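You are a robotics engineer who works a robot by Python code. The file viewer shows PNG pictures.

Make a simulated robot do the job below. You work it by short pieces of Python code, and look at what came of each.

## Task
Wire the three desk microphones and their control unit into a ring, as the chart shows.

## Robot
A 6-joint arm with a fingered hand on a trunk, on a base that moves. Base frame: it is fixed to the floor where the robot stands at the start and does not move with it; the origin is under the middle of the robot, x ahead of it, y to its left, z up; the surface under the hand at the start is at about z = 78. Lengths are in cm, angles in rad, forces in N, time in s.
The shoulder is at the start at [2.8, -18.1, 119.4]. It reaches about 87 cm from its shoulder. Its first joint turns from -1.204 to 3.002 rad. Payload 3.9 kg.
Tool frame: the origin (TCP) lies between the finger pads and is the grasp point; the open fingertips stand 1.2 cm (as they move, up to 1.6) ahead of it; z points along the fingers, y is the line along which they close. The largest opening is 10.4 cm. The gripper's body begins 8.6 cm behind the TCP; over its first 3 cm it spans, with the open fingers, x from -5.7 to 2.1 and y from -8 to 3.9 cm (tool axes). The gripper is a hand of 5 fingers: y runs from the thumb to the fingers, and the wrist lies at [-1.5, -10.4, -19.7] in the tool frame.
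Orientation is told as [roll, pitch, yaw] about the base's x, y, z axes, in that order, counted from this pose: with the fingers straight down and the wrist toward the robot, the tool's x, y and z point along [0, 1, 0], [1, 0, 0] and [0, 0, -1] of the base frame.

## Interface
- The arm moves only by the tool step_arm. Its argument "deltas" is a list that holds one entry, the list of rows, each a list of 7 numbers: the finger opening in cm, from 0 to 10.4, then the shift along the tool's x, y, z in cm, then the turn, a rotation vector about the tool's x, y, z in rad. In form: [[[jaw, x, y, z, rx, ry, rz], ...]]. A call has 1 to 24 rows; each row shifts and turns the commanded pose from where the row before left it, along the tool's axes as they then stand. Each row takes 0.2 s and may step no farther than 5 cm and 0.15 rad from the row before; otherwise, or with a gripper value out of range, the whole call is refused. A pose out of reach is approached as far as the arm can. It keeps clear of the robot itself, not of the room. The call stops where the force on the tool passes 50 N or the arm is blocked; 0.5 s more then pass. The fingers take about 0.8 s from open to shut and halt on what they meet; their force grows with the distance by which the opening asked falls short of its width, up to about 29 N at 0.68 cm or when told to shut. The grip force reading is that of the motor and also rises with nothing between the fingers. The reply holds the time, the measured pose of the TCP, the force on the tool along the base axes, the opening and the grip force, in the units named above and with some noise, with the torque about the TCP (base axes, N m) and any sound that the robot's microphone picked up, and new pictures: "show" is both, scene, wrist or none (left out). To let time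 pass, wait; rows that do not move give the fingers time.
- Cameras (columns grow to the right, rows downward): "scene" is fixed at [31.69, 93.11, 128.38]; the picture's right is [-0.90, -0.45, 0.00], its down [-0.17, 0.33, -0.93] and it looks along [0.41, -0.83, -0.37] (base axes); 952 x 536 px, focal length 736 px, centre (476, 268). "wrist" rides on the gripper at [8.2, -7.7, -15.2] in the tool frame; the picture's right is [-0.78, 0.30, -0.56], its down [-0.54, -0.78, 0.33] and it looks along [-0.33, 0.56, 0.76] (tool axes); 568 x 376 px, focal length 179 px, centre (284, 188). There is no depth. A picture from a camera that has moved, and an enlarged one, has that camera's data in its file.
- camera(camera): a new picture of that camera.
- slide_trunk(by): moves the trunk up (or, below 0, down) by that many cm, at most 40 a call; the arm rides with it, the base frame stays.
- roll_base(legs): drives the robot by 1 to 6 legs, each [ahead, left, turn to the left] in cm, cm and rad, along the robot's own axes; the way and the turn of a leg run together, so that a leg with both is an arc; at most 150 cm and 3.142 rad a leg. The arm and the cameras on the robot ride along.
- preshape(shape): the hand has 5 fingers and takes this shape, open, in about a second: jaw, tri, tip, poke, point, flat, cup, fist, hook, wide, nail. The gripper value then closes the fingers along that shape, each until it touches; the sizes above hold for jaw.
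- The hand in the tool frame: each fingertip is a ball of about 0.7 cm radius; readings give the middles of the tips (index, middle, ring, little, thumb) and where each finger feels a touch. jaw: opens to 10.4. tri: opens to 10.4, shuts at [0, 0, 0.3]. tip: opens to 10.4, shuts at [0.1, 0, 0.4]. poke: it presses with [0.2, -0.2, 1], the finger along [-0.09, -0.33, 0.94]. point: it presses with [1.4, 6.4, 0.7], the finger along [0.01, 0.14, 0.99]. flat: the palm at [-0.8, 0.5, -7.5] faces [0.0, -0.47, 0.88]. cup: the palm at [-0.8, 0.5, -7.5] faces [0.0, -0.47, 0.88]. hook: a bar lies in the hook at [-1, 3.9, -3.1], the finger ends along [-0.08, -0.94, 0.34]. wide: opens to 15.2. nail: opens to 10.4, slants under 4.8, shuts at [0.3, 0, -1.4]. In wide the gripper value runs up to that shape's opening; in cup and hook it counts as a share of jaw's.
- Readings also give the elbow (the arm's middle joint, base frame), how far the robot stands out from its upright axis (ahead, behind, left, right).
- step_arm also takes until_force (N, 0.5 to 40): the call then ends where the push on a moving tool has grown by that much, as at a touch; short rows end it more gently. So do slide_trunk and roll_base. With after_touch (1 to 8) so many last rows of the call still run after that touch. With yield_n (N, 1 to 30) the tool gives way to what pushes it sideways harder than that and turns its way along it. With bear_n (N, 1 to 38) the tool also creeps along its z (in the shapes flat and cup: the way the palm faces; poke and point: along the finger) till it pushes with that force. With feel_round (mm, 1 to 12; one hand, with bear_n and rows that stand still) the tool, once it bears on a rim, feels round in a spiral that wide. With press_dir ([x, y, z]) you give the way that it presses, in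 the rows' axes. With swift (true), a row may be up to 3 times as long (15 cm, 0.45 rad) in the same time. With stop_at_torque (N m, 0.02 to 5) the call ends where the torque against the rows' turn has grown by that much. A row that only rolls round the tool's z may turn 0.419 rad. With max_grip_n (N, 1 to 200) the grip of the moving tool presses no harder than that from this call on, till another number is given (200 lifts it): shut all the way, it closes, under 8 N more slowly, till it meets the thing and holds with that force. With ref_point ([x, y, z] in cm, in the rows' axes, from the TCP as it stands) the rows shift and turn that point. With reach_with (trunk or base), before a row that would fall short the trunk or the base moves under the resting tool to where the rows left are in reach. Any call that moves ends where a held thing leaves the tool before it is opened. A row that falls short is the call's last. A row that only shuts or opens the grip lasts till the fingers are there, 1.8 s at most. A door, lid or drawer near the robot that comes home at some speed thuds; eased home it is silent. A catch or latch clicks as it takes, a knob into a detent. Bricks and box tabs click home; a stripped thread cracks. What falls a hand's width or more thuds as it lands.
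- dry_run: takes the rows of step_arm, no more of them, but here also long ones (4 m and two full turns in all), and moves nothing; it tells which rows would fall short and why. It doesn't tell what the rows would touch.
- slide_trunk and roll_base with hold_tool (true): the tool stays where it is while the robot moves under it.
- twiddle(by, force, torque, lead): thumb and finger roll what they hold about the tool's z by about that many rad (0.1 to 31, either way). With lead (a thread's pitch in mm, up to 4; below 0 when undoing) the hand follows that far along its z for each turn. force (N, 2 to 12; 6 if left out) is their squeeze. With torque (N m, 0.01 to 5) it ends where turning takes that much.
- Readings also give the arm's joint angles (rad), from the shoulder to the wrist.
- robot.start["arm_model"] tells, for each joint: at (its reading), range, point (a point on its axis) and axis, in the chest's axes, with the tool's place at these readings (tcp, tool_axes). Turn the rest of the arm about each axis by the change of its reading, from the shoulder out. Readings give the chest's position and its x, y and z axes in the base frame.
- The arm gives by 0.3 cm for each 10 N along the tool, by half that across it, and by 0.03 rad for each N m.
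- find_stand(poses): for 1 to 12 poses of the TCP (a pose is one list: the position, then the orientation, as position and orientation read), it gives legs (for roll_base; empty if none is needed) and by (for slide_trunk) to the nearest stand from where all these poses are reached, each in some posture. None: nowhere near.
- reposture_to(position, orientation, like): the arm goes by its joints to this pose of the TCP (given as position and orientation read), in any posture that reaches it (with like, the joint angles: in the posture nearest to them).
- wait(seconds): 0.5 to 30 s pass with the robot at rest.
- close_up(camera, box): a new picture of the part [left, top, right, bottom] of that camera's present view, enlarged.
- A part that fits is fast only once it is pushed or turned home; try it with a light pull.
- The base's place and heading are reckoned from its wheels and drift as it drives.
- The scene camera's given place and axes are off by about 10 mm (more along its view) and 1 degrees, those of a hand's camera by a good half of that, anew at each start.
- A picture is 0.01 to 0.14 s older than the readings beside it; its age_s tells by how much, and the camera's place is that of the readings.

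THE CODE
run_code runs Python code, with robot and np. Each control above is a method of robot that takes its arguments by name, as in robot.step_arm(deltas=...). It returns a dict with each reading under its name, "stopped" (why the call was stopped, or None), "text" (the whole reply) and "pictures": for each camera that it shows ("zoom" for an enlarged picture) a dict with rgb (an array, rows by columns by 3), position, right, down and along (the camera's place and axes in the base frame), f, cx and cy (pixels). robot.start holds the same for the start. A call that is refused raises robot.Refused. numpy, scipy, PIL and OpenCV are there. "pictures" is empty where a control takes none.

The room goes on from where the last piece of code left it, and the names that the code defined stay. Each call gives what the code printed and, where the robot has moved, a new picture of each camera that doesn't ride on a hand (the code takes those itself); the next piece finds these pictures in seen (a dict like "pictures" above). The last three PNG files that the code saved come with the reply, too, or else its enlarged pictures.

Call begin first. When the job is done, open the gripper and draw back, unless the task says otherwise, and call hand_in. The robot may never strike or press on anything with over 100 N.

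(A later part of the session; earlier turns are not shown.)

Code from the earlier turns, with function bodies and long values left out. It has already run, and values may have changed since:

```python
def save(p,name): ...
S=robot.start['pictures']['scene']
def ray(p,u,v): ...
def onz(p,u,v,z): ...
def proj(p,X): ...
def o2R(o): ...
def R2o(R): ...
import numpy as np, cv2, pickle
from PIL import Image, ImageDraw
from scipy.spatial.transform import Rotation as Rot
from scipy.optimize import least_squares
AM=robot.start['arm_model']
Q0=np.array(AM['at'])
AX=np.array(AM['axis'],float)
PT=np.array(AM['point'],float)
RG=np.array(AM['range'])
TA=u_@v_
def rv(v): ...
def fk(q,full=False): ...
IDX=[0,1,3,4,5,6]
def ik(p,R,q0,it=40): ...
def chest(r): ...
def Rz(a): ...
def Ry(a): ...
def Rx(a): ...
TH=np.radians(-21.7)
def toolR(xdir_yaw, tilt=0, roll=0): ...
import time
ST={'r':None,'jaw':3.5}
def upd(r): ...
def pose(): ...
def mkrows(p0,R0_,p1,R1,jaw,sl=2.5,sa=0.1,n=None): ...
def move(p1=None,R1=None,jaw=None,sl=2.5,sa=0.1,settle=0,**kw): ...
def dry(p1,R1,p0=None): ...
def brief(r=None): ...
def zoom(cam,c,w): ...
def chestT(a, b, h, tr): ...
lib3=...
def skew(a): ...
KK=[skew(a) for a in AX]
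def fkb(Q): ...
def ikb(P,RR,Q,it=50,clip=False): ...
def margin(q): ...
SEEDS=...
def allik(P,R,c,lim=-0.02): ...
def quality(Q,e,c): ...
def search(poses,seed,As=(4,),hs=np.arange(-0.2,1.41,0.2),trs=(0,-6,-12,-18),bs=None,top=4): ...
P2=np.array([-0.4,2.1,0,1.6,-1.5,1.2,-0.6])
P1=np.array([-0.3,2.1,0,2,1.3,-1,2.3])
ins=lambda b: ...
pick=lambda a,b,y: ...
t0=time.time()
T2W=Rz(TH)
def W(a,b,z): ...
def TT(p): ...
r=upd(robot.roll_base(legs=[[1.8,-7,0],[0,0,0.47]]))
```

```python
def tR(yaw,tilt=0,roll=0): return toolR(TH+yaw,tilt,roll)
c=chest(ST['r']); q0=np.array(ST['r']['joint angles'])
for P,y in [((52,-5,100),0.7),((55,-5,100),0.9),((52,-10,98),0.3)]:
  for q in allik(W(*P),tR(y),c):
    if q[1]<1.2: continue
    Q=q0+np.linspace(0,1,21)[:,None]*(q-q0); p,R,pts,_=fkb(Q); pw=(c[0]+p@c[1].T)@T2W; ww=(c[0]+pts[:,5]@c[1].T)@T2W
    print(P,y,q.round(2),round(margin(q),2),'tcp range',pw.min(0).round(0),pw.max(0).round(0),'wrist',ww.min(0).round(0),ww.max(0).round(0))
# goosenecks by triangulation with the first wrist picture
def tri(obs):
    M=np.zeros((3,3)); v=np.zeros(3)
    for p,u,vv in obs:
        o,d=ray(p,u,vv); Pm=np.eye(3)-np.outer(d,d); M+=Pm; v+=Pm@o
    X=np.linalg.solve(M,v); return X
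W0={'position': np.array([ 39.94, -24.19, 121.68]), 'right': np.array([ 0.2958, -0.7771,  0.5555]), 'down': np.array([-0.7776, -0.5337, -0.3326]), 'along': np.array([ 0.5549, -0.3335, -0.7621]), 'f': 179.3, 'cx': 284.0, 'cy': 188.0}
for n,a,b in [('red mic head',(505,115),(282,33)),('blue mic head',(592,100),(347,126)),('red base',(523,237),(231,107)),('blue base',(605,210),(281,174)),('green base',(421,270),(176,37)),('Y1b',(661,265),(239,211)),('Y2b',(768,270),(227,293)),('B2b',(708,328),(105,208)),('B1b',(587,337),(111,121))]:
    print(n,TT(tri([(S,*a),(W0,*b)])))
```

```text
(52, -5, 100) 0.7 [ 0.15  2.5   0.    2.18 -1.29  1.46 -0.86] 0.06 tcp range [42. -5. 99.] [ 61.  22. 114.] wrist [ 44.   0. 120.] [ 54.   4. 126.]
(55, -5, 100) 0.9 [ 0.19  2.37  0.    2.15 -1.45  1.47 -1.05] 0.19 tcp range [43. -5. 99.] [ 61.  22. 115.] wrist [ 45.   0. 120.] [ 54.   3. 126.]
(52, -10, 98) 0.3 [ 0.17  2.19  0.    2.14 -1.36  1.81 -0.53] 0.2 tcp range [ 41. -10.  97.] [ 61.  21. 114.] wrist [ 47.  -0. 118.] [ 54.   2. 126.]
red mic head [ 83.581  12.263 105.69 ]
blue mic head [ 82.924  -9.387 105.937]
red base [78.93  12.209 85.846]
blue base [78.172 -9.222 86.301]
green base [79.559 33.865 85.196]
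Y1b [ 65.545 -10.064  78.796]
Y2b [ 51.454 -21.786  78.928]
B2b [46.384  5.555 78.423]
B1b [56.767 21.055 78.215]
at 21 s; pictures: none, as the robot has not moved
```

```python
R=tR(0.3); P=W(52,-10,98)
r=upd(robot.reposture_to(position=list(P),orientation=list(R2o(R)),like=[0.17,2.19,0,2.14,-1.36,1.81,-0.53])); print(r['text'])
w=robot.camera(camera='wrist')['pictures']['wrist']; save(w,'a.png')
```

```text
clock: 26.4
position: [44.66, -28.6, 98.01]
orientation: [0.002, 0.002, -1.651]
contact_force: [-0.1, -0.4, -0.1]
wrist_torque: [0.04, 0.02, -0.02]
gripper_width: 3.27
gripper_force: 0.0
shape: tri
fingertips: [[0.9, 2.42, 0.38], [-0.8, 2.45, 0.4], [-2.43, -0.73, -5.57], [-3.59, -0.85, -6.23], [-0.01, -2.52, 0.3]]
joint angles: [0.166, 2.215, 0.0, 2.145, -1.342, 1.789, -0.524]
elbow: [29.84, -42.5, 128.16]
trunk travel left (down, up): [-19.9, 25.8]
robot x, y, heading: [1.77, -6.42, 0.467]
stands out: [40.4, 29.0, 28.4, 53.0]
chest position: [3.63, -6.35, 109.29]
chest axes: [[0.8794, 0.4429, -0.1744], [-0.4493, 0.8934, 0.0034], [0.1573, 0.0753, 0.9847]]
at 26 s; pictures: scene, a.png
```

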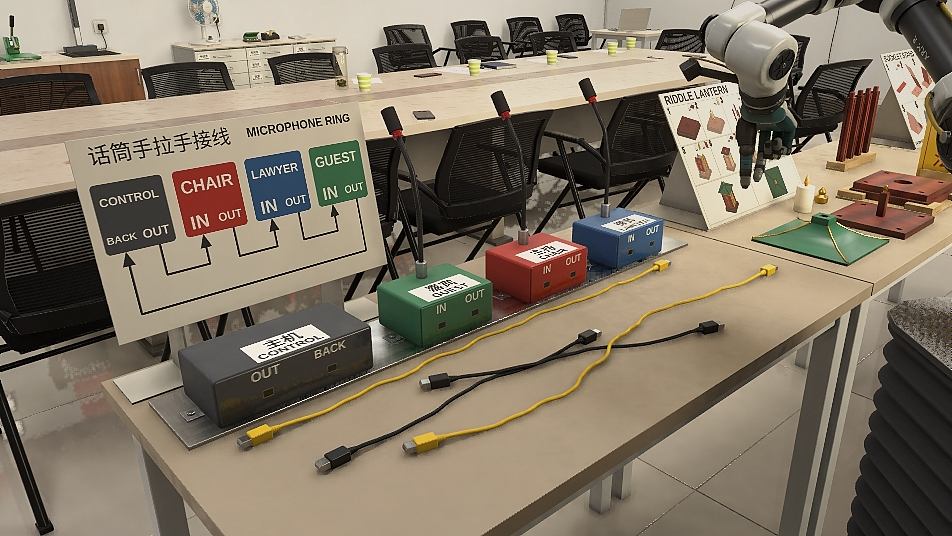

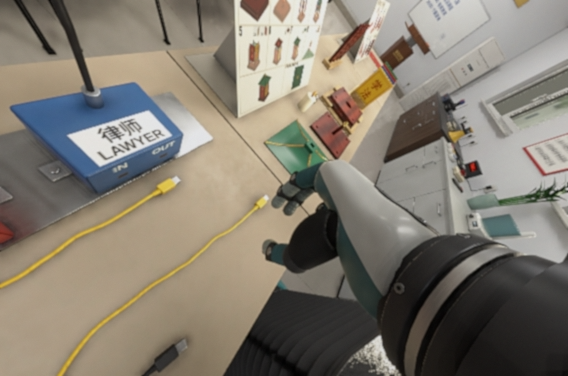

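```python
lib4=r'''
HS=np.array([[8.2,-7.7,-15.2,2.8],[4,-8,-16,2.5],[-1.5,-10.4,-19.7,5.5],[-1.5,-7,-15.5,4],[-1.5,-3,-12,4],[-1.5,1,-9,4],[0.5,3.3,-5,1.3],[-4.5,3,-5,1.3],[0,-3.6,-5,1.6]])
MICB=[-9.3,12.3,33.9]
def segd(X,a,b):
    a=np.array(a,float);b=np.array(b,float); t=np.clip((X-a)@(b-a)/((b-a)@(b-a)),0,1); return np.linalg.norm(X-a-t[...,None]*(b-a),axis=-1)
def envd(X):
    d={'table':X[...,2]-78+np.maximum(0,33-X[...,0])}
    d['units']=np.linalg.norm(np.maximum(0,np.stack([69.5-X[...,0],X[...,2]-85,-16-X[...,1]],-1)),axis=-1)
    d['mic']=np.min([np.minimum(segd(X,(79,b,84),(80,b,97)),segd(X,(80,b,97),(85,b,110)))-1 for b in MICB],0)
    return d
def check(way,verbose=True,q=None,c=None,start=None):
    c=c or chest(ST['r']); q=np.array(ST['r']['joint angles']) if q is None else q; p0,R0_=start or pose(); res={}; wm=9; wq=9
    for p1,R1 in way:
        p1=np.array(p1,float); w=Rot.from_matrix(R0_.T@R1).as_rotvec(); n=int(max(1,np.linalg.norm(p1-p0)/3,np.linalg.norm(w)/0.12))+1
        for s in np.arange(1,n+1)/n:
            p=p0+s*(p1-p0); R=R0_@rv(w*s)
            Q,e=ikb((c[1].T@(p-c[0]))[None],(c[1].T@R)[None],q[None],8); q=Q[0]; wq=min(wq,quality(Q,e,None)[0]); wm=min(wm,margin(q))
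            _,_,pts,_=fkb(Q); pw=c[0]+pts[0]@c[1].T
            X=np.vstack([p+HS[:,:3]@R.T,pw[3],pw[4],(pw[4]+pw[5])/2,pw[5]])@T2W; rad=np.r_[HS[:,3],7,5,5,6]
            for k,v in envd(X).items(): res[k]=min(res.get(k,99),float((v-rad).min()))
        p0,R0_=p1,R1
    if verbose: print('quality %.2f margin %.2f'%(wq,wm),{k:round(v,1) for k,v in res.items()},q[IDX].round(2))
    return wq>0.02 and min(res.values())>1.0
def go(P,R,**kw):
    if not check([(P,R)],False):
        check([(P,R)]); raise RuntimeError('path check failed')
    return move(P,R,**kw)
'''
open('lib4.py','w').write(lib4); exec(lib4)
go(W(52,-11,90),tR(0,0.15))
w=robot.camera(camera='wrist')['pictures']['wrist']; save(w,'a.png')
z=zoom('wrist',proj(w,W(72,-9.3,83)),190); save(z,'b.png'); print(z['rgb'].shape,{k:v for k,v in z.items() if k!='rgb'})
z=zoom('wrist',proj(w,W(69.7,-9.3,81)),95); save(z,'c.png');brief()
```

```text
(376, 568, 3) {'position': array([ 52.54, -24.24, 106.06]), 'right': array([-0.897,  0.041,  0.441]), 'down': array([-0.161,  0.898, -0.41 ]), 'along': array([-0.412, -0.439, -0.798]), 'f': 535.0, 'cx': 847.5, 'cy': 250.7, 'age_s': 0.041}
{'position': [44.15, -29.29, 89.99], 'orientation': [0.143, -0.004, -1.949], 'contact_force': [-0.2, 0.0, -0.3], 'wrist_torque': [-0.02, -0.02, -0.05], 'gripper_width': 3.27, 'gripper_force': 0.0, 'joint angles': [-0.096, 2.159, 0.0, 2.189, -1.426, 1.656, -0.026]}
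at 29 s; pictures: scene, a.png, b.png, c.png
```

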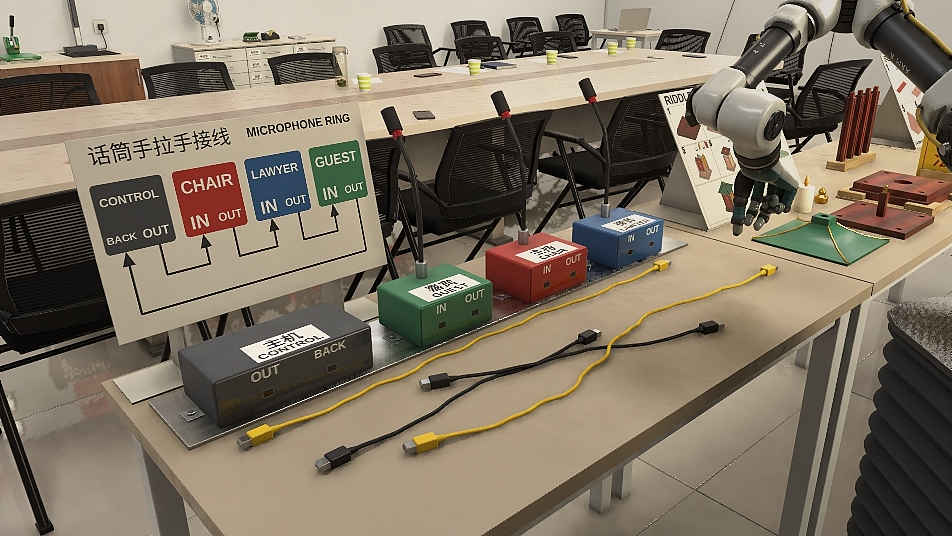

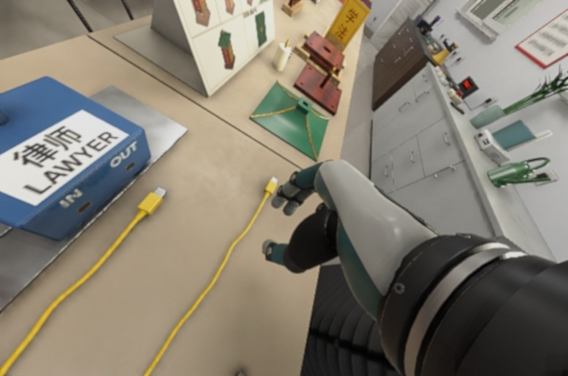

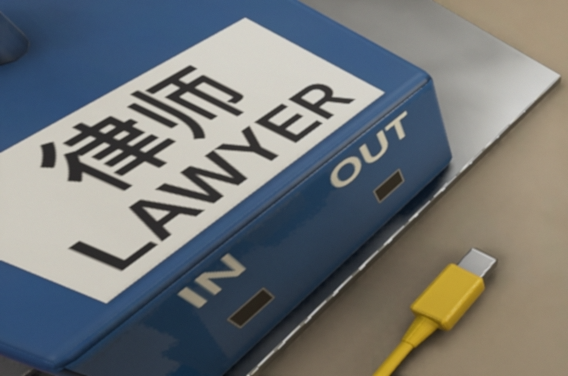

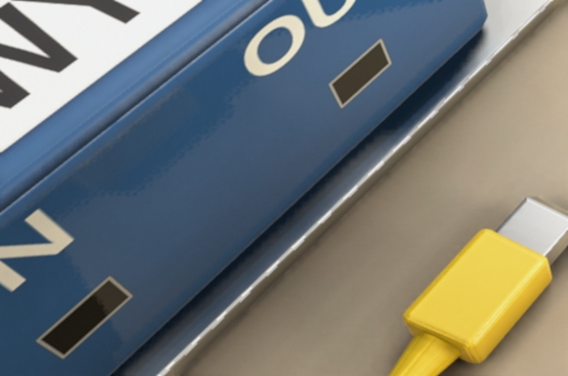

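```python
lib5=r'''
from scipy import ndimage as ndi
def wcam(): return robot.camera(camera='wrist')['pictures']['wrist']
def meta(p): return {k:(np.array(v,float) if k in('position','right','down','along') else v) for k,v in p.items() if k!='rgb'}
def bil(g,pts): return ndi.map_coordinates(g,[pts[...,1]-0.5,pts[...,0]-0.5],order=1,mode='nearest')
def refine_quad(g,Q,rad=4,sign=1,ridge=False,frac=(0.08,0.92)):
    # Q: 4x2 in continuous px coords (pixel centre = +0.5). inside brighter if sign=1
    H,Wd=g.shape; cen=Q.mean(0); lines=[]; errs=[]
    for i in range(4):
        a,b=Q[i],Q[(i+1)%4]; t=(b-a)/np.linalg.norm(b-a); n=np.array([-t[1],t[0]]); n*=np.sign(n@(a-cen))
        ss=np.linspace(frac[0],frac[1],40); base=a+ss[:,None]*(b-a); off=np.arange(-rad,rad+.01,0.25)
        pr=bil(g,base[:,None]+off[None,:,None]*n); pr=ndi.gaussian_filter1d(pr,2,axis=1)
        d=pr if ridge else -sign*np.gradient(pr,axis=1)
        k=np.clip(d.argmax(1),1,len(off)-2); I=np.arange(len(k)); den=d[I,k-1]-2*d[I,k]+d[I,k+1]
        o=off[k]+0.25*np.clip(0.5*(d[I,k-1]-d[I,k+1])/np.where(np.abs(den)<1e-9,-1e-9,den),-1,1)
        ok=(base[:,0]>rad+1)&(base[:,0]<Wd-rad-1)&(base[:,1]>rad+1)&(base[:,1]<H-rad-1)
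        if ok.sum()<10: return None,9
        s2,o2=ss[ok],o[ok]; best=None
        for _ in range(40):
            j=np.random.choice(len(s2),2,replace=False); m=(o2[j[1]]-o2[j[0]])/(s2[j[1]]-s2[j[0]]); inl=np.abs(o2-o2[j[0]]-m*(s2-s2[j[0]]))<0.5
            if best is None or inl.sum()>best.sum(): best=inl
        co=np.polyfit(s2[best],o2[best],1); errs.append(1-best.mean())
        p0=a+co[1]*n; p1=b+(co[0]+co[1])*n; lines.append(np.cross(np.r_[p0,1],np.r_[p1,1]))
    out=[]
    for i in range(4):
        x=np.cross(lines[i-1],lines[i]); out.append(x[:2]/x[2])
    return np.array(out),max(errs)
def find_label(z,pred):
    im=z['rgb'].astype(float); g=im.min(2); msk=np.zeros(g.shape,np.uint8); cv2.fillPoly(msk,[pred.astype(np.int32)],1)
    if msk.sum()<200: return None,9
    wv=np.percentile(g[msk>0],80); m=(g>wv*0.8)
    m=ndi.binary_opening(m,iterations=1); lab,n=ndi.label(m); cnt=np.bincount(lab[msk>0],minlength=n+1); cnt[0]=0
    pts=np.argwhere(lab==cnt.argmax())[:,::-1].astype(np.float32); hull=cv2.convexHull(pts)
    for eps in np.linspace(0.005,0.08,30):
        ap=cv2.approxPolyDP(hull,eps*cv2.arcLength(hull,True),True)[:,0]
        if len(ap)<=4: break
    if len(ap)!=4: return None,9
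    ap=ap.astype(float)+0.5; pc=pred-pred.mean(0)+ap.mean(0)
    cands=[np.roll(x,k,0) for x in (ap,ap[::-1]) for k in range(4)]; Q=min(cands,key=lambda x:((x-pc)**2).sum())
    Q,e=refine_quad(g,Q,5)
    if Q is None: return None,9
    return refine_quad(g,Q,2)
def zoom_on(cam,uv,pad=1.3,minw=None):
    W_,H_=(952,536) if cam=='scene' else (568,376)
    lo,hi=uv.min(0),uv.max(0); w=max((hi[0]-lo[0])*pad+8,((hi[1]-lo[1])*pad+8)*W_/H_,minw or W_/6)
    return zoom(cam,(lo+hi)/2,min(w,W_))
def draw(z,polys=(),pts=(),sc=1):
    im=Image.fromarray(z['rgb']); 
    if sc!=1: im=im.resize((int(im.width*sc),int(im.height*sc)),Image.BICUBIC)
    d=ImageDraw.Draw(im)
    for q in polys:
        if q is not None: d.line([tuple(x*sc-0.5) for x in np.vstack([q,q[:1]])],fill=(255,0,255),width=1)
    for x in pts:
        x=np.array(x)*sc-0.5; d.line([x[0]-5,x[1],x[0]+5,x[1]],fill=(0,255,0)); d.line([x[0],x[1]-5,x[0],x[1]+5],fill=(0,255,0))
    return im
def tile(ims,cols,name,size=None):
    size=size or ims[0].size; rows=(len(ims)+cols-1)//cols; T=Image.new('RGB',(size[0]*cols,size[1]*rows))
    for i,im in enumerate(ims): T.paste(im.resize(size),((i%cols)*size[0],(i//cols)*size[1]))
    T.save(name)
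'''
open('lib5.py','w').write(lib5); exec(lib5)
LAB0={'blue':[(601,223),(620,232),(656,221),(635,214)],'red':[(514,253),(536,263),(578,248),(556,240)],'green':[(408,291),(429,302),(480,283),(457,274)],'ctrl':[(240,349),(262,366),(333,338),(311,324)]}
OBS=[]; ims=[]; LAB={}
for k,uv in LAB0.items():
    X=np.array([onz(S,*x,85) for x in uv]); z=zoom_on('scene',np.array(uv,float)); Q,e=find_label(z,np.array([proj(z,x) for x in X]))
    LAB[k]=np.array([onz(z,*x,85) for x in Q]); print(k,e,(LAB[k]@T2W).round(1).tolist()); ims.append(draw(z,[Q]))
    for i in range(4): OBS.append(('scene',0,meta(z),(k,i),Q[i]))
tile(ims,2,'a.png',(714,402))
```

```text
blue 0.0 [[75.5, -4.6, 85.0], [70.5, -4.7, 85.0], [70.6, -14.9, 85.0], [75.6, -14.9, 85.0]]
red 0.0 [[75.3, 17.7, 85.0], [70.4, 17.7, 85.0], [70.4, 7.5, 85.0], [75.4, 7.6, 85.0]]
green 0.0 [[75.2, 40.0, 85.0], [70.2, 39.9, 85.0], [70.3, 29.8, 85.0], [75.2, 29.9, 85.0]]
ctrl 0.0 [[74.9, 66.0, 85.0], [70.0, 66.0, 85.0], [70.1, 56.0, 85.0], [75.0, 56.0, 85.0]]
at 29 s; pictures: a.png
```

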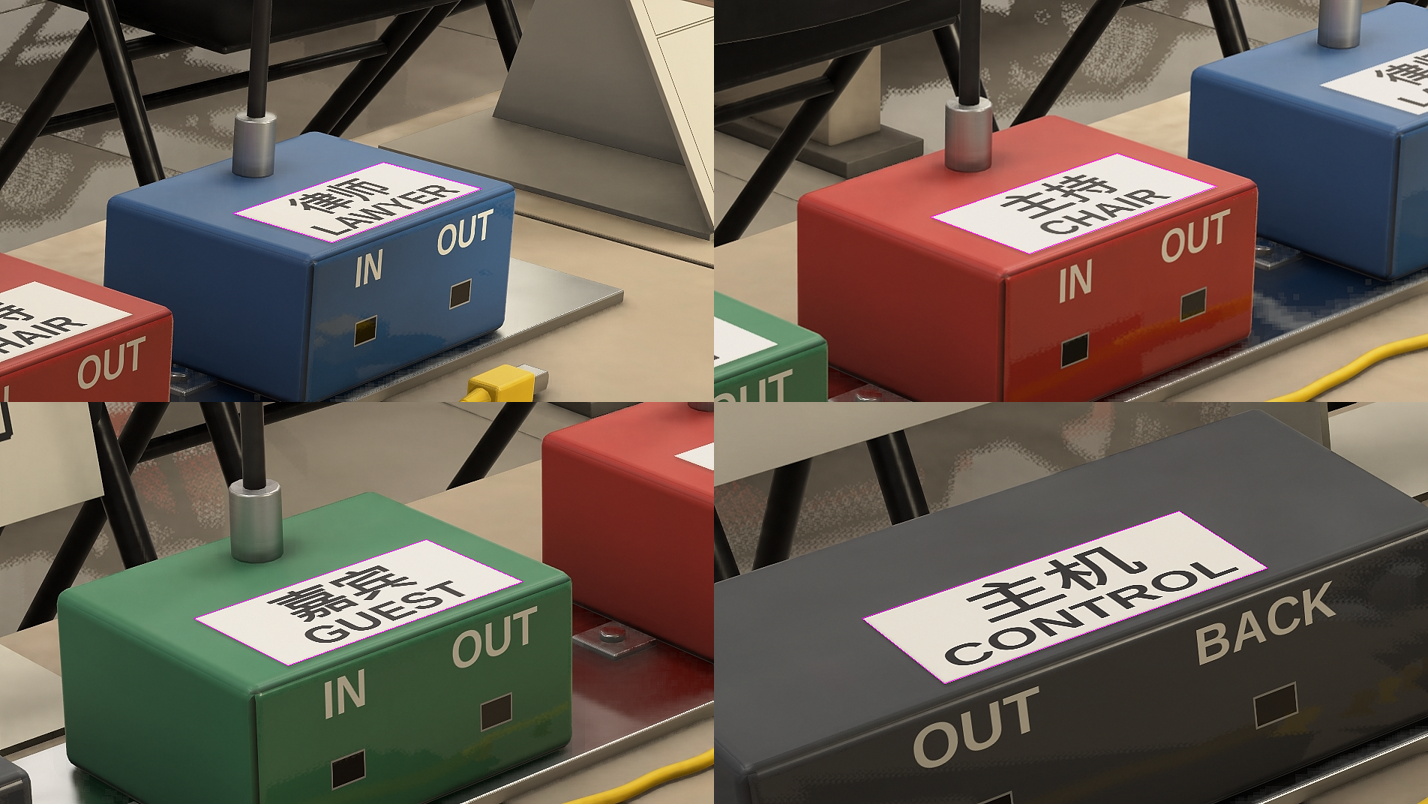

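```python
STAND=0
def inview(w,X,m=6):
    d=(X-np.array(w['position']))@np.array(w['along'])
    if d.min()<3: return None
    uv=np.array([proj(w,x) for x in X])
    return uv if (uv[:,0].min()>m and uv[:,0].max()<568-m and uv[:,1].min()>m and uv[:,1].max()<376-m) else None
def observe(keys,LABW=None):
    w=wcam(); ims=[]
    for k in keys:
        X=(LABW or LAB)[k]; uv=inview(w,X)
        if uv is None: continue
        z=zoom_on('wrist',uv,1.35); Q,e=find_label(z,np.array([proj(z,x) for x in X]))
        ims.append(draw(z,[Q]))
        if Q is None or e>0.3 or Q.min()<0 or Q[:,0].max()>568 or Q[:,1].max()>376: print(k,'bad',e); continue
        for i in range(4): OBS.append(('wrist',STAND,meta(z),(k,i),Q[i]))
        print(k,round(e,2),end='; ')
    print(); return ims
ims=[]
for P,y,t,ro in [((56,-16,92),0,0.1,0),((62,-14,92),0,0.1,0),((60,-18,94),0.6,0.1,0),((60,-14,94),1.2,0.0,0),((60,-6,94),1.5,0.2,0),((60,-4,96),0.7,0.4,0),((58,-4,94),0.0,0.3,0),((56,-8,92),-0.4,0.2,0),((60,0,93),0.3,0.1,0.25)]:
    if not check([(W(*P),tR(y,t,ro))]): print('skip',P); continue
    move(W(*P),tR(y,t,ro),settle=2); ims+=observe(['blue','red','green'])
tile(ims,4,'a.png',(378,250))
```

```text
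quality -1.00 margin -0.30 {'table': 15.7, 'units': 16.8, 'mic': 16.4} [ 0.32  1.55  2.07 -1.78  2.31 -0.29]
skip (56, -16, 92)
quality 0.09 margin 0.09 {'table': 15.6, 'units': 12.8, 'mic': 11.0} [ 0.06  1.89  1.84 -1.66  1.92 -0.46]
blue 0.0; 
quality -1.00 margin -0.39 {'table': 17.6, 'units': 13.4, 'mic': 12.5} [ 0.59  1.41  2.14 -1.96  2.39 -0.89]
skip (60, -18, 94)
quality -1.00 margin -0.22 {'table': 17.5, 'units': 13.0, 'mic': 12.2} [ 0.28  1.9   2.21 -1.77  1.63 -1.25]
skip (60, -14, 94)
quality -1.00 margin -0.15 {'table': 17.4, 'units': 13.0, 'mic': 12.6} [ 0.38  1.66  2.25 -1.93  1.51 -1.51]
skip (60, -6, 94)
quality 0.15 margin 0.15 {'table': 17.6, 'units': 13.5, 'mic': 13.5} [ 0.15  2.17  2.24 -1.82  1.46 -0.53]
blue 0.0; red 0.0; 
quality 0.00 margin 0.00 {'table': 18.1, 'units': 16.5, 'mic': 17.6} [-0.23  2.56  1.96 -1.23  1.4  -0.12]
skip (58, -4, 94)
quality 0.17 margin 0.17 {'table': 16.7, 'units': 16.0, 'mic': 16.7} [-0.25  2.33  1.88 -1.14  1.6   0.08]
blue 0.0; 
quality 0.18 margin 0.18 {'table': 17.1, 'units': 13.3, 'mic': 16.0} [-0.17  2.38  1.85 -1.21  1.27 -0.61]
blue 0.0; red 0.0;
at 39 s; pictures: scene, a.png
```

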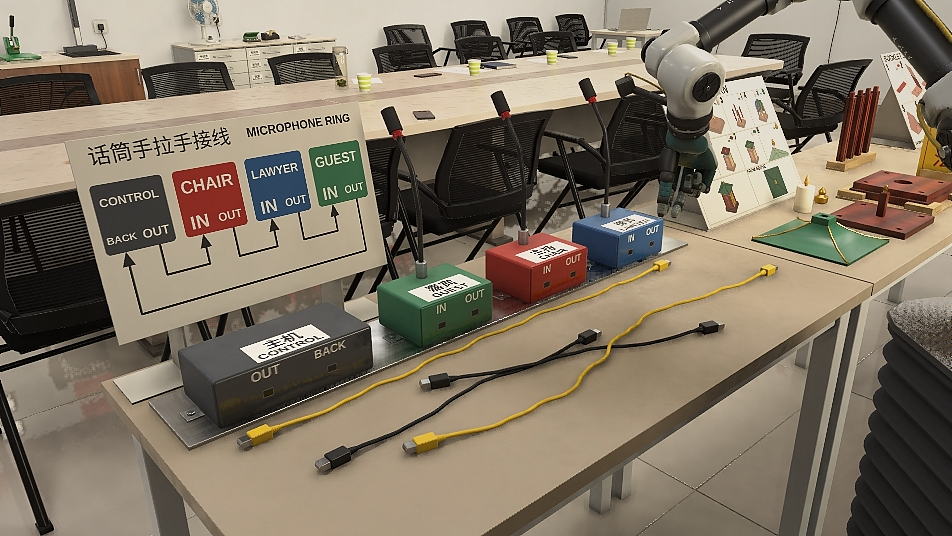

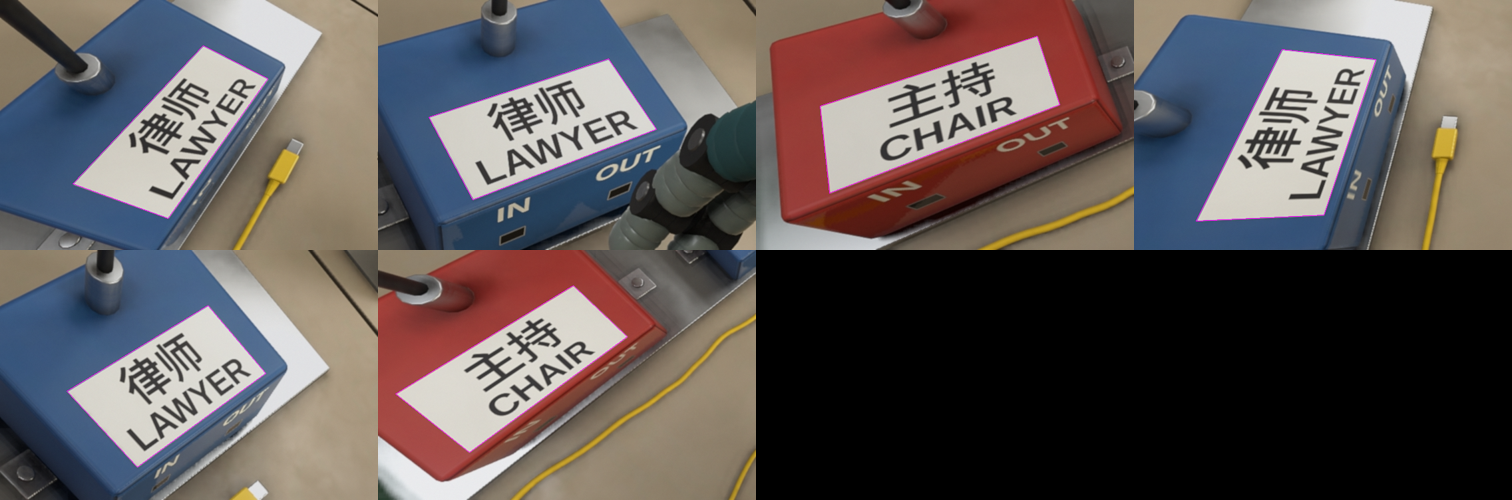

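```python
ims=[]
for P,y,t,ro in [((62,6,95),1.0,0.1,0),((63,10,95),1.55,0.0,0),((64,16,96),1.5,0.3,0.1),((62,5,95),1.2,0.5,0.2),((60,0,92),0.5,0.55,0.1),((62,-4,91),0.3,0.2,-0.15),((58,-10,88),0.0,0.3,0.0),((54,-12,86),0.0,0.15,0),((58,-14,90),-0.7,0.1,0.0),((56,-9,92),0.0,0.1,0.0)]:
    if not check([(W(*P),tR(y,t,ro))]): print('skip',P); continue
    move(W(*P),tR(y,t,ro),settle=2); ims+=observe(['blue','red','green'])
tile(ims,5,'a.png',(300,200))
```

```text
quality -0.14 margin -0.14 {'table': 17.7, 'units': 13.3, 'mic': 15.2} [-0.24  2.7   1.87 -1.33  0.98 -1.03]
skip (62, 6, 95)
quality -0.13 margin -0.13 {'table': 17.6, 'units': 13.1, 'mic': 11.8} [-0.24  2.7   1.83 -1.38  0.74 -1.53]
skip (63, 10, 95)
quality -0.08 margin -0.08 {'table': 17.5, 'units': 13.0, 'mic': 10.7} [-0.28  2.65  1.75 -1.21  0.54 -1.5 ]
skip (64, 16, 96)
quality 0.20 margin 0.20 {'table': 17.2, 'units': 12.1, 'mic': 15.2} [ 0.18  1.95  2.07 -1.82  1.09 -1.04]
blue bad 0.575
red 0.0; green 0.0; 
quality -0.01 margin -0.01 {'table': 14.3, 'units': 12.4, 'mic': 16.0} [-0.19  2.57  2.2  -1.73  1.08  0.05]
skip (60, 0, 92)
quality -0.03 margin -0.03 {'table': 15.7, 'units': 12.2, 'mic': 15.3} [-0.38  2.59  1.87 -1.38  1.34 -0.38]
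skip (62, -4, 91)
quality 0.30 margin 0.30 {'table': 12.1, 'units': 12.4, 'mic': 15.7} [-0.24  2.22  2.06 -1.56  1.52  0.01]
blue 0.0; 
quality 0.32 margin 0.32 {'table': 11.0, 'units': 14.3, 'mic': 17.4} [-0.17  2.01  2.13 -1.59  1.68 -0.05]

quality 0.11 margin 0.11 {'table': 11.7, 'units': 12.2, 'mic': 10.9} [-0.1   1.91  1.71 -1.29  1.9   0.15]

quality 0.15 margin 0.15 {'table': 15.6, 'units': 12.9, 'mic': 11.2} [-0.13  2.24  1.99 -1.35  1.63 -0.24]
blue 0.0;
at 49 s; pictures: scene, a.png
```

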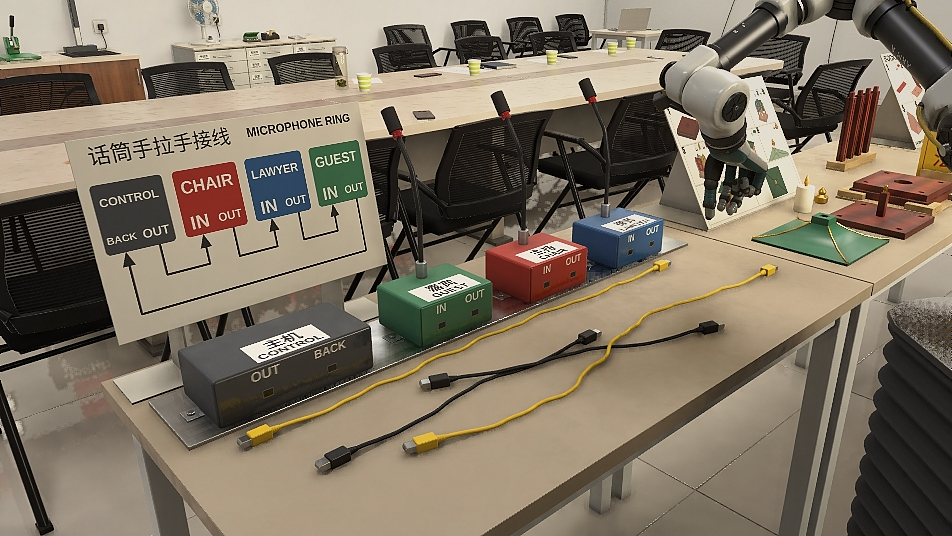

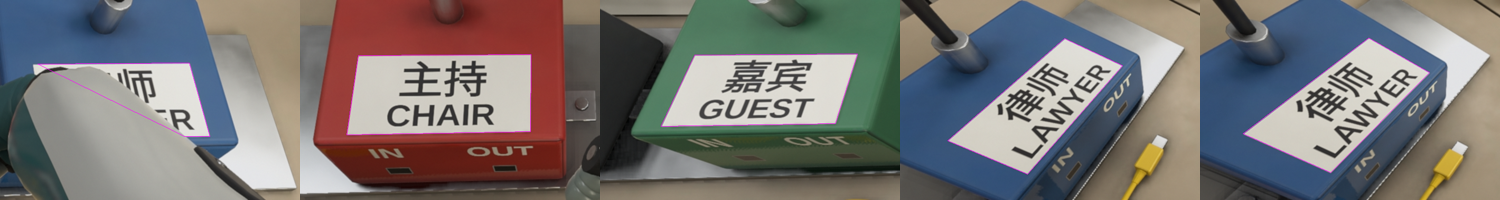

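```python
lib6=r'''
def corr(m,x):
    Rc=np.array([m['right'],m['down'],m['along']],float).T; u,s,v=np.linalg.svd(Rc); Rc=u@v
    R2=Rc@rv(x[3:6]); o=dict(m); o['position']=np.array(m['position'],float)+Rc@x[:3]; o['right'],o['down'],o['along']=R2.T
    return o
KEYS=['blue','red','green','ctrl']
LC=np.array([[2.5,5,0],[-2.5,5,0],[-2.5,-5,0],[2.5,-5,0.]])
'''
open('lib6.py','w').write(lib6); exec(lib6)
def unpack(x):
    return x[:6],x[6:12],x[12],x[13],x[14],dict(zip(KEYS,x[15:19])),x[19],x[20]
def labs(x):
    xs,xw,th,a0,z0,bs,sa,sb=unpack(x)
    return {k:(np.array([a0,bs[k],z0])+LC*[sa,sb,1])@Rz(th).T for k in KEYS}
def res(x,prior=True):
    L=labs(x); out=[]
    for cam,st,m,(k,i),uv in OBS:
        c=corr(m,x[:6] if cam=='scene' else x[6:12]); X=L[k][i]; d=np.linalg.norm(X-c['position'])
        out+=list((proj(c,X)-uv)/c['f']*d/(0.01 if cam=='scene' else 0.04))
    if prior: out+=list(x[:3]/1.5)+list(x[3:6]/0.02)+list(x[6:9]/0.7)+list(x[9:12]/0.012)
    return np.array(out)
x0=np.r_[np.zeros(12),TH,72.8,85,-9.7,12.6,35,61,1,1]
sol=least_squares(res,x0); x=sol.x; print(unpack(x),np.degrees(x[12]))
rr=res(x,False).reshape(-1,4,2); 
for j in range(len(rr)): print(OBS[4*j][0],OBS[4*j][3][0],(rr[j].mean(0)*(0.01 if OBS[4*j][0]=='scene' else 0.04)).round(3),end=' | ')
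print(); print(np.sqrt(np.diag(np.linalg.inv(sol.jac.T@sol.jac))))
```

```text
(array([ 0.326, -0.487,  0.268,  0.   , -0.008,  0.008]), array([ 0.787, -0.372, -0.875,  0.008, -0.003, -0.007]), np.float64(-0.38018839025127144), np.float64(73.71574830691318), np.float64(85.22746148123566), {'blue': np.float64(-9.125927422525727), 'red': np.float64(12.853419764460309), 'green': np.float64(34.910447355225706), 'ctrl': np.float64(60.97346423337311)}, np.float64(1.0085538114247652), np.float64(1.003321249312381)) -21.783190181270545
scene blue [-0.004  0.002] | scene red [ 0.008 -0.004] | scene green [-0.004  0.002] | scene ctrl [-0.  0.] | wrist blue [ 0.044 -0.108] | wrist blue [-0.074 -0.01 ] | wrist red [-0.087 -0.015] | wrist blue [0.009 0.008] | wrist blue [ 0.061 -0.034] | wrist red [-0.002  0.024] | wrist red [0.071 0.028] | wrist green [0.036 0.016] | wrist blue [-0.01  -0.005] | wrist blue [-0.038  0.089] | 
[0.115 0.11  0.196 0.001 0.001 0.001 0.04  0.044 0.037 0.001 0.001 0.001 0.001 0.03  0.05  0.055 0.041 0.05  0.078 0.002 0.001]
at 49 s; pictures: none, as the robot has not moved
```

```python
XS=x[:6].copy(); XW=x[6:12].copy(); TH=x[12]; T2W=Rz(TH); LAB=labs(x); LABT={k:v@T2W for k,v in LAB.items()}
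def cs(z): return corr(z,XS)
def cw(z): return corr(z,XW)
def tips(r=None):
    r=r or ST['r']; return np.array(r['position'])+np.array(r['fingertips'])@o2R(r['orientation']).T
go(W(54,-11,88),tR(0,0.3),settle=3)
w=cw(wcam()); T=tips()
z=cw(zoom('wrist',proj(w,pose()[0]),110)); a=draw(z,pts=[proj(z,t) for t in T[[0,1,4]]])
z=cs(zoom('scene',proj(cs(S),pose()[0]),159)); b=draw(z,pts=[proj(z,t) for t in T[[0,1,4]]])
tile([a,b],2,'a.png',(760,470))
zs=cs(zoom('scene',proj(cs(S),W(70.4,-9.1,81)),159)); save(zs,'b.png')
zw=cw(zoom('wrist',proj(w,W(69.5,-9.1,80.5)),120)); draw(zw,sc=2).save('c.png')
```

```text
at 50 s; pictures: scene, a.png, b.png, c.png
```

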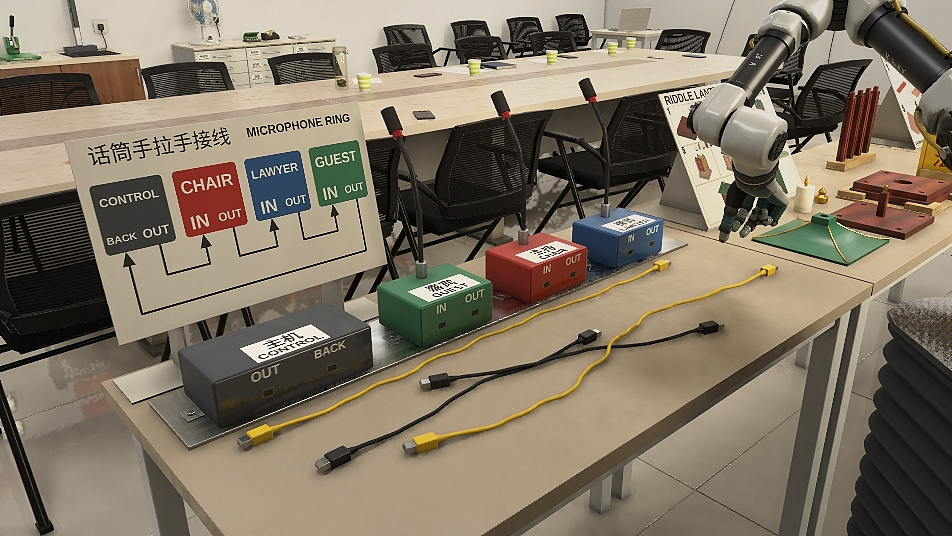

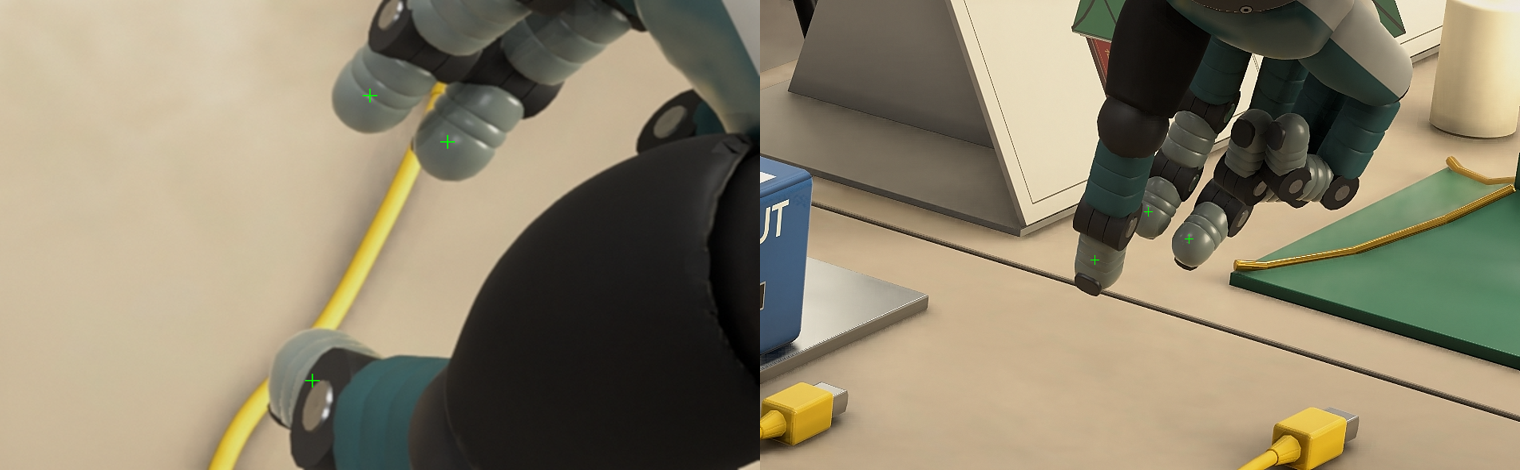

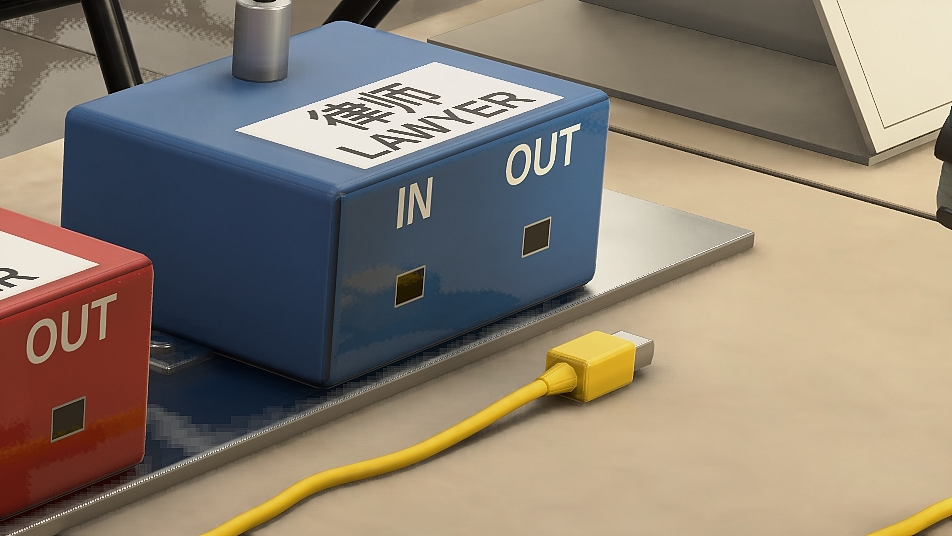

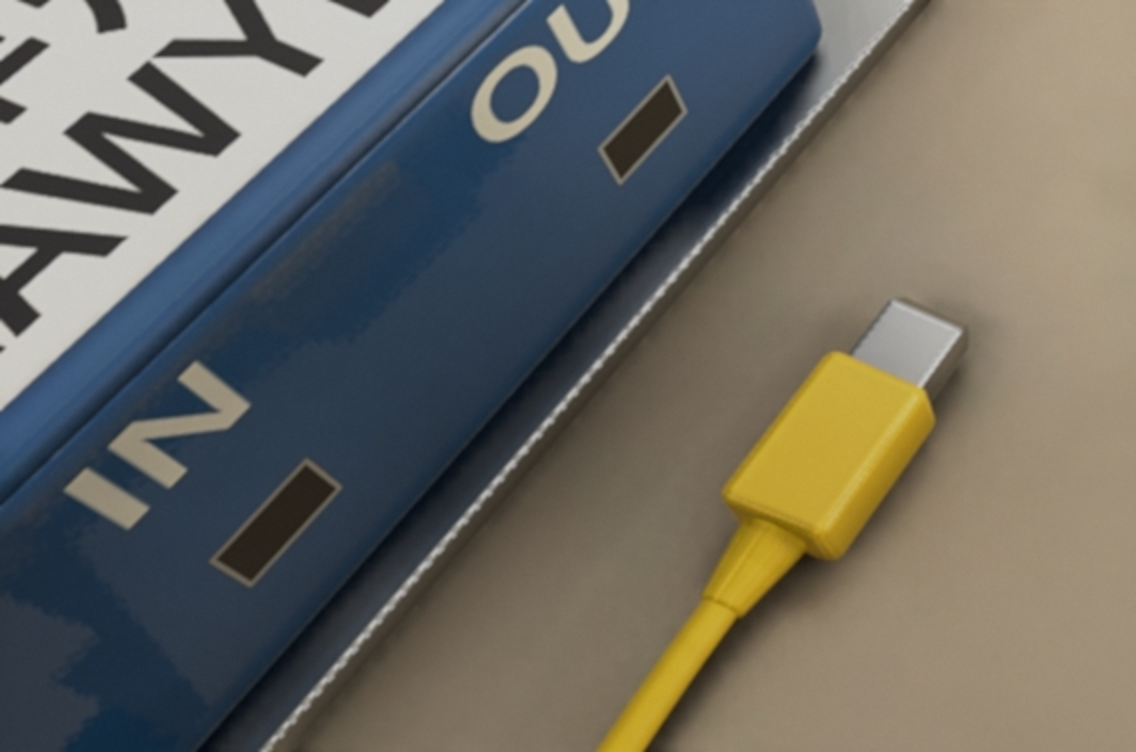

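```python
def tri2(a,b):
    X=tri([(zs,*a),(zw,b[0]/2,b[1]/2)]); return TT(X),np.linalg.norm(proj(zs,X)-a)
for n,a,b in [('IN TL',(398,277),(213,563)),('IN TR',(425,266),(308,461)),('IN BR',(423,296),(340,488)),('IN BL',(396,307),(250,584)),('OUT TL',(524,227),(600,151)),('OUT TR',(551,217),(668,77)),('OUT BR',(549,247),(686,111)),('OUT BL',(522,258),(620,182)),
 ('body FL',(597,331),(835,351)),('body FR',(635,345),(924,388)),('body RR',(586,367),(822,531)),('body RL',(547,351),(724,494)),('body RR bottom',(584,404),(835,560)),('shell FL',(622,331),(895,298)),('shell FR',(652,340),(957,325)),('boot end',(545,385),(720,607)),('unit BR',(595,282),(820,42))]:
    print(n,*tri2(a,b))
```

```text
IN TL [70.64  -5.374 81.606] 0.09222226955500876
IN TR [70.671 -6.765 81.593] 0.5777962037315235
IN BR [70.668 -6.755 80.62 ] 0.2029950663436837
IN BL [70.666 -5.398 80.622] 0.33446670967109565
OUT TL [ 70.657 -11.766  81.626] 0.8247053366665891
OUT TR [ 70.666 -13.165  81.618] 0.40715532297582985
OUT BR [ 70.681 -13.2    80.602] 0.09315720967132363
OUT BL [ 70.707 -11.832  80.57 ] 0.13614639183219948
body FL [ 67.31  -11.207  79.239] 0.4220271362531382
body FR [ 65.938 -11.247  79.158] 0.43015667287459686
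body RR [65.965 -8.808 79.079] 1.1450925429111154
body RL [67.346 -8.729 79.222] 1.1982007527680119
body RR bottom [65.92  -8.753 77.904] 0.054856228582302054
shell FL [ 67.194 -12.406  78.952] 0.7076414942550914
shell FR [ 66.141 -12.417  78.959] 0.40311869614048085
boot end [66.546 -7.463 78.714] 1.4852035298906126
unit BR [ 70.797 -15.995  78.687] 1.4484353546696216
at 50 s; pictures: none, as the robot has not moved
```

```python
lib7=r'''
SC=meta(S)
def projv(p,X):
    d=X-np.array(p['position']); z=d@np.array(p['along'])
    return np.stack([p['cx']+p['f']*(d@np.array(p['right']))/z,p['cy']+p['f']*(d@np.array(p['down']))/z],-1)
# scene camera kept in table coordinates so that it survives base drift
def cs(z):
    c=corr(z,XS); o=dict(c)
    o['position']=W(*(T2W0.T@c['position']))
    for k in('right','down','along'): o[k]=T2W@(T2W0.T@c[k])
    return o
def W(a,b,z): return T2W@np.array([a,b,z],float)+OFF
def TT(p): return (np.array(p,float)-OFF)@T2W
def warp(zs_,a0,a1,b0,b1,zz,s):
    aa=a1-(np.arange(int((a1-a0)*s))+0.5)/s; bb=b1-(np.arange(int((b1-b0)*s))+0.5)/s
    G=np.stack(list(np.meshgrid(aa,bb,indexing='ij'))+[np.full((len(aa),len(bb)),zz)],-1)@T2W.T+OFF
    out=np.zeros(G.shape,np.uint8)
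    for z in zs_:
        uv=projv(z,G).astype(np.float32)-0.5; h,w=z['rgb'].shape[:2]
        ok=(uv[...,0]>=0)&(uv[...,0]<=w-1)&(uv[...,1]>=0)&(uv[...,1]<=h-1)
        out[ok]=cv2.remap(np.ascontiguousarray(z['rgb']),uv[...,0],uv[...,1],cv2.INTER_CUBIC)[ok]
    return out
def grid(out,a0,a1,b0,b1,s,step):
    im=Image.fromarray(out); d=ImageDraw.Draw(im,'RGBA')
    for a in np.arange(np.ceil(a0/step)*step,a1,step): d.line([0,(a1-a)*s,im.width,(a1-a)*s],fill=(0,0,255,60)); d.text((2,(a1-a)*s),'%g'%a,fill=(0,0,255,255))
    for b in np.arange(np.ceil(b0/step)*step,b1,step): d.line([(b1-b)*s,0,(b1-b)*s,im.height],fill=(0,0,255,60)); d.text(((b1-b)*s+2,im.height-12),'%g'%b,fill=(0,0,255,255))
    return im
def topmap(name='map.png',zz=78.3):
    zs_=[cs(zoom('scene',c,w)) for c,w in [((476,268),952),((350,425),400),((560,380),400),((700,300),320)]]
    grid(warp(zs_,30,78,-32,78,zz,14),30,78,-32,78,14,5).save(name)
'''
open('lib7.py','w').write(lib7); exec(lib7)
T2W0=T2W.copy(); OFF=np.zeros(3)
topmap()
FA=70.67; SZ=81.11
SOCK={}; ims=[]
def rect(b,hw=0.69,hh=0.5): return np.array([W(FA,b+hw,SZ+hh),W(FA,b-hw,SZ+hh),W(FA,b-hw,SZ-hh),W(FA,b+hw,SZ-hh)])
def ona(p,u,v,a):
    o,d=ray(p,u,v); o=TT(o); d=d@T2W; return o+d*(a-o[0])/d[0]
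for n,b in dict(LOUT=-12.48,LIN=-6.07,COUT=9.52,CIN=15.93,GOUT=31.55,GIN=37.95,BACK=56.4,KOUT=65.3).items():
    z=cs(zoom('scene',proj(cs(SC),W(FA,b,SZ)),159)); Q=projv(z,rect(b)); g=z['rgb'].astype(float).min(2)
    Q2,e=refine_quad(g,Q,10,ridge=True,frac=(0.25,0.75)); Q2,e=refine_quad(g,Q2,3,ridge=True,frac=(0.15,0.85))
    X=np.array([ona(z,*q,FA) for q in Q2]); SOCK[n]=X.mean(0); print(n,X.mean(0),(X[0]-X[1]),(X[0]-X[3]),e)
    c=Q.mean(0).astype(int); ims.append(draw(z,[Q2],sc=2).crop((2*c[0]-130,2*c[1]-100,2*c[0]+130,2*c[1]+100)))
tile(ims,4,'a.png')
```

```text
LOUT [ 70.67  -12.462  81.118] [ 0.     1.38  -0.001] [0.    0.001 0.992] 0.0
LIN [70.67  -6.056 81.119] [0.    1.385 0.006] [0.    0.001 0.998] 0.0
COUT [70.67   9.564 81.115] [0.    1.368 0.001] [ 0.    -0.014  0.981] 0.0
CIN [70.67  15.979 81.115] [ 0.     1.371 -0.   ] [ 0.    -0.02   0.978] 0.0
GOUT [70.67  31.613 81.113] [ 0.     1.371 -0.   ] [ 0.    -0.005  0.98 ] 0.0
GIN [70.67  38.037 81.11 ] [0.    1.365 0.001] [0.    0.005 0.98 ] 0.0
BACK [70.67  56.405 81.106] [ 0.     1.368 -0.002] [ 0.    -0.004  0.982] 0.0
KOUT [70.67  65.445 81.109] [ 0.     1.366 -0.   ] [ 0.    -0.004  0.979] 0.0
at 50 s; pictures: map.png, a.png
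```

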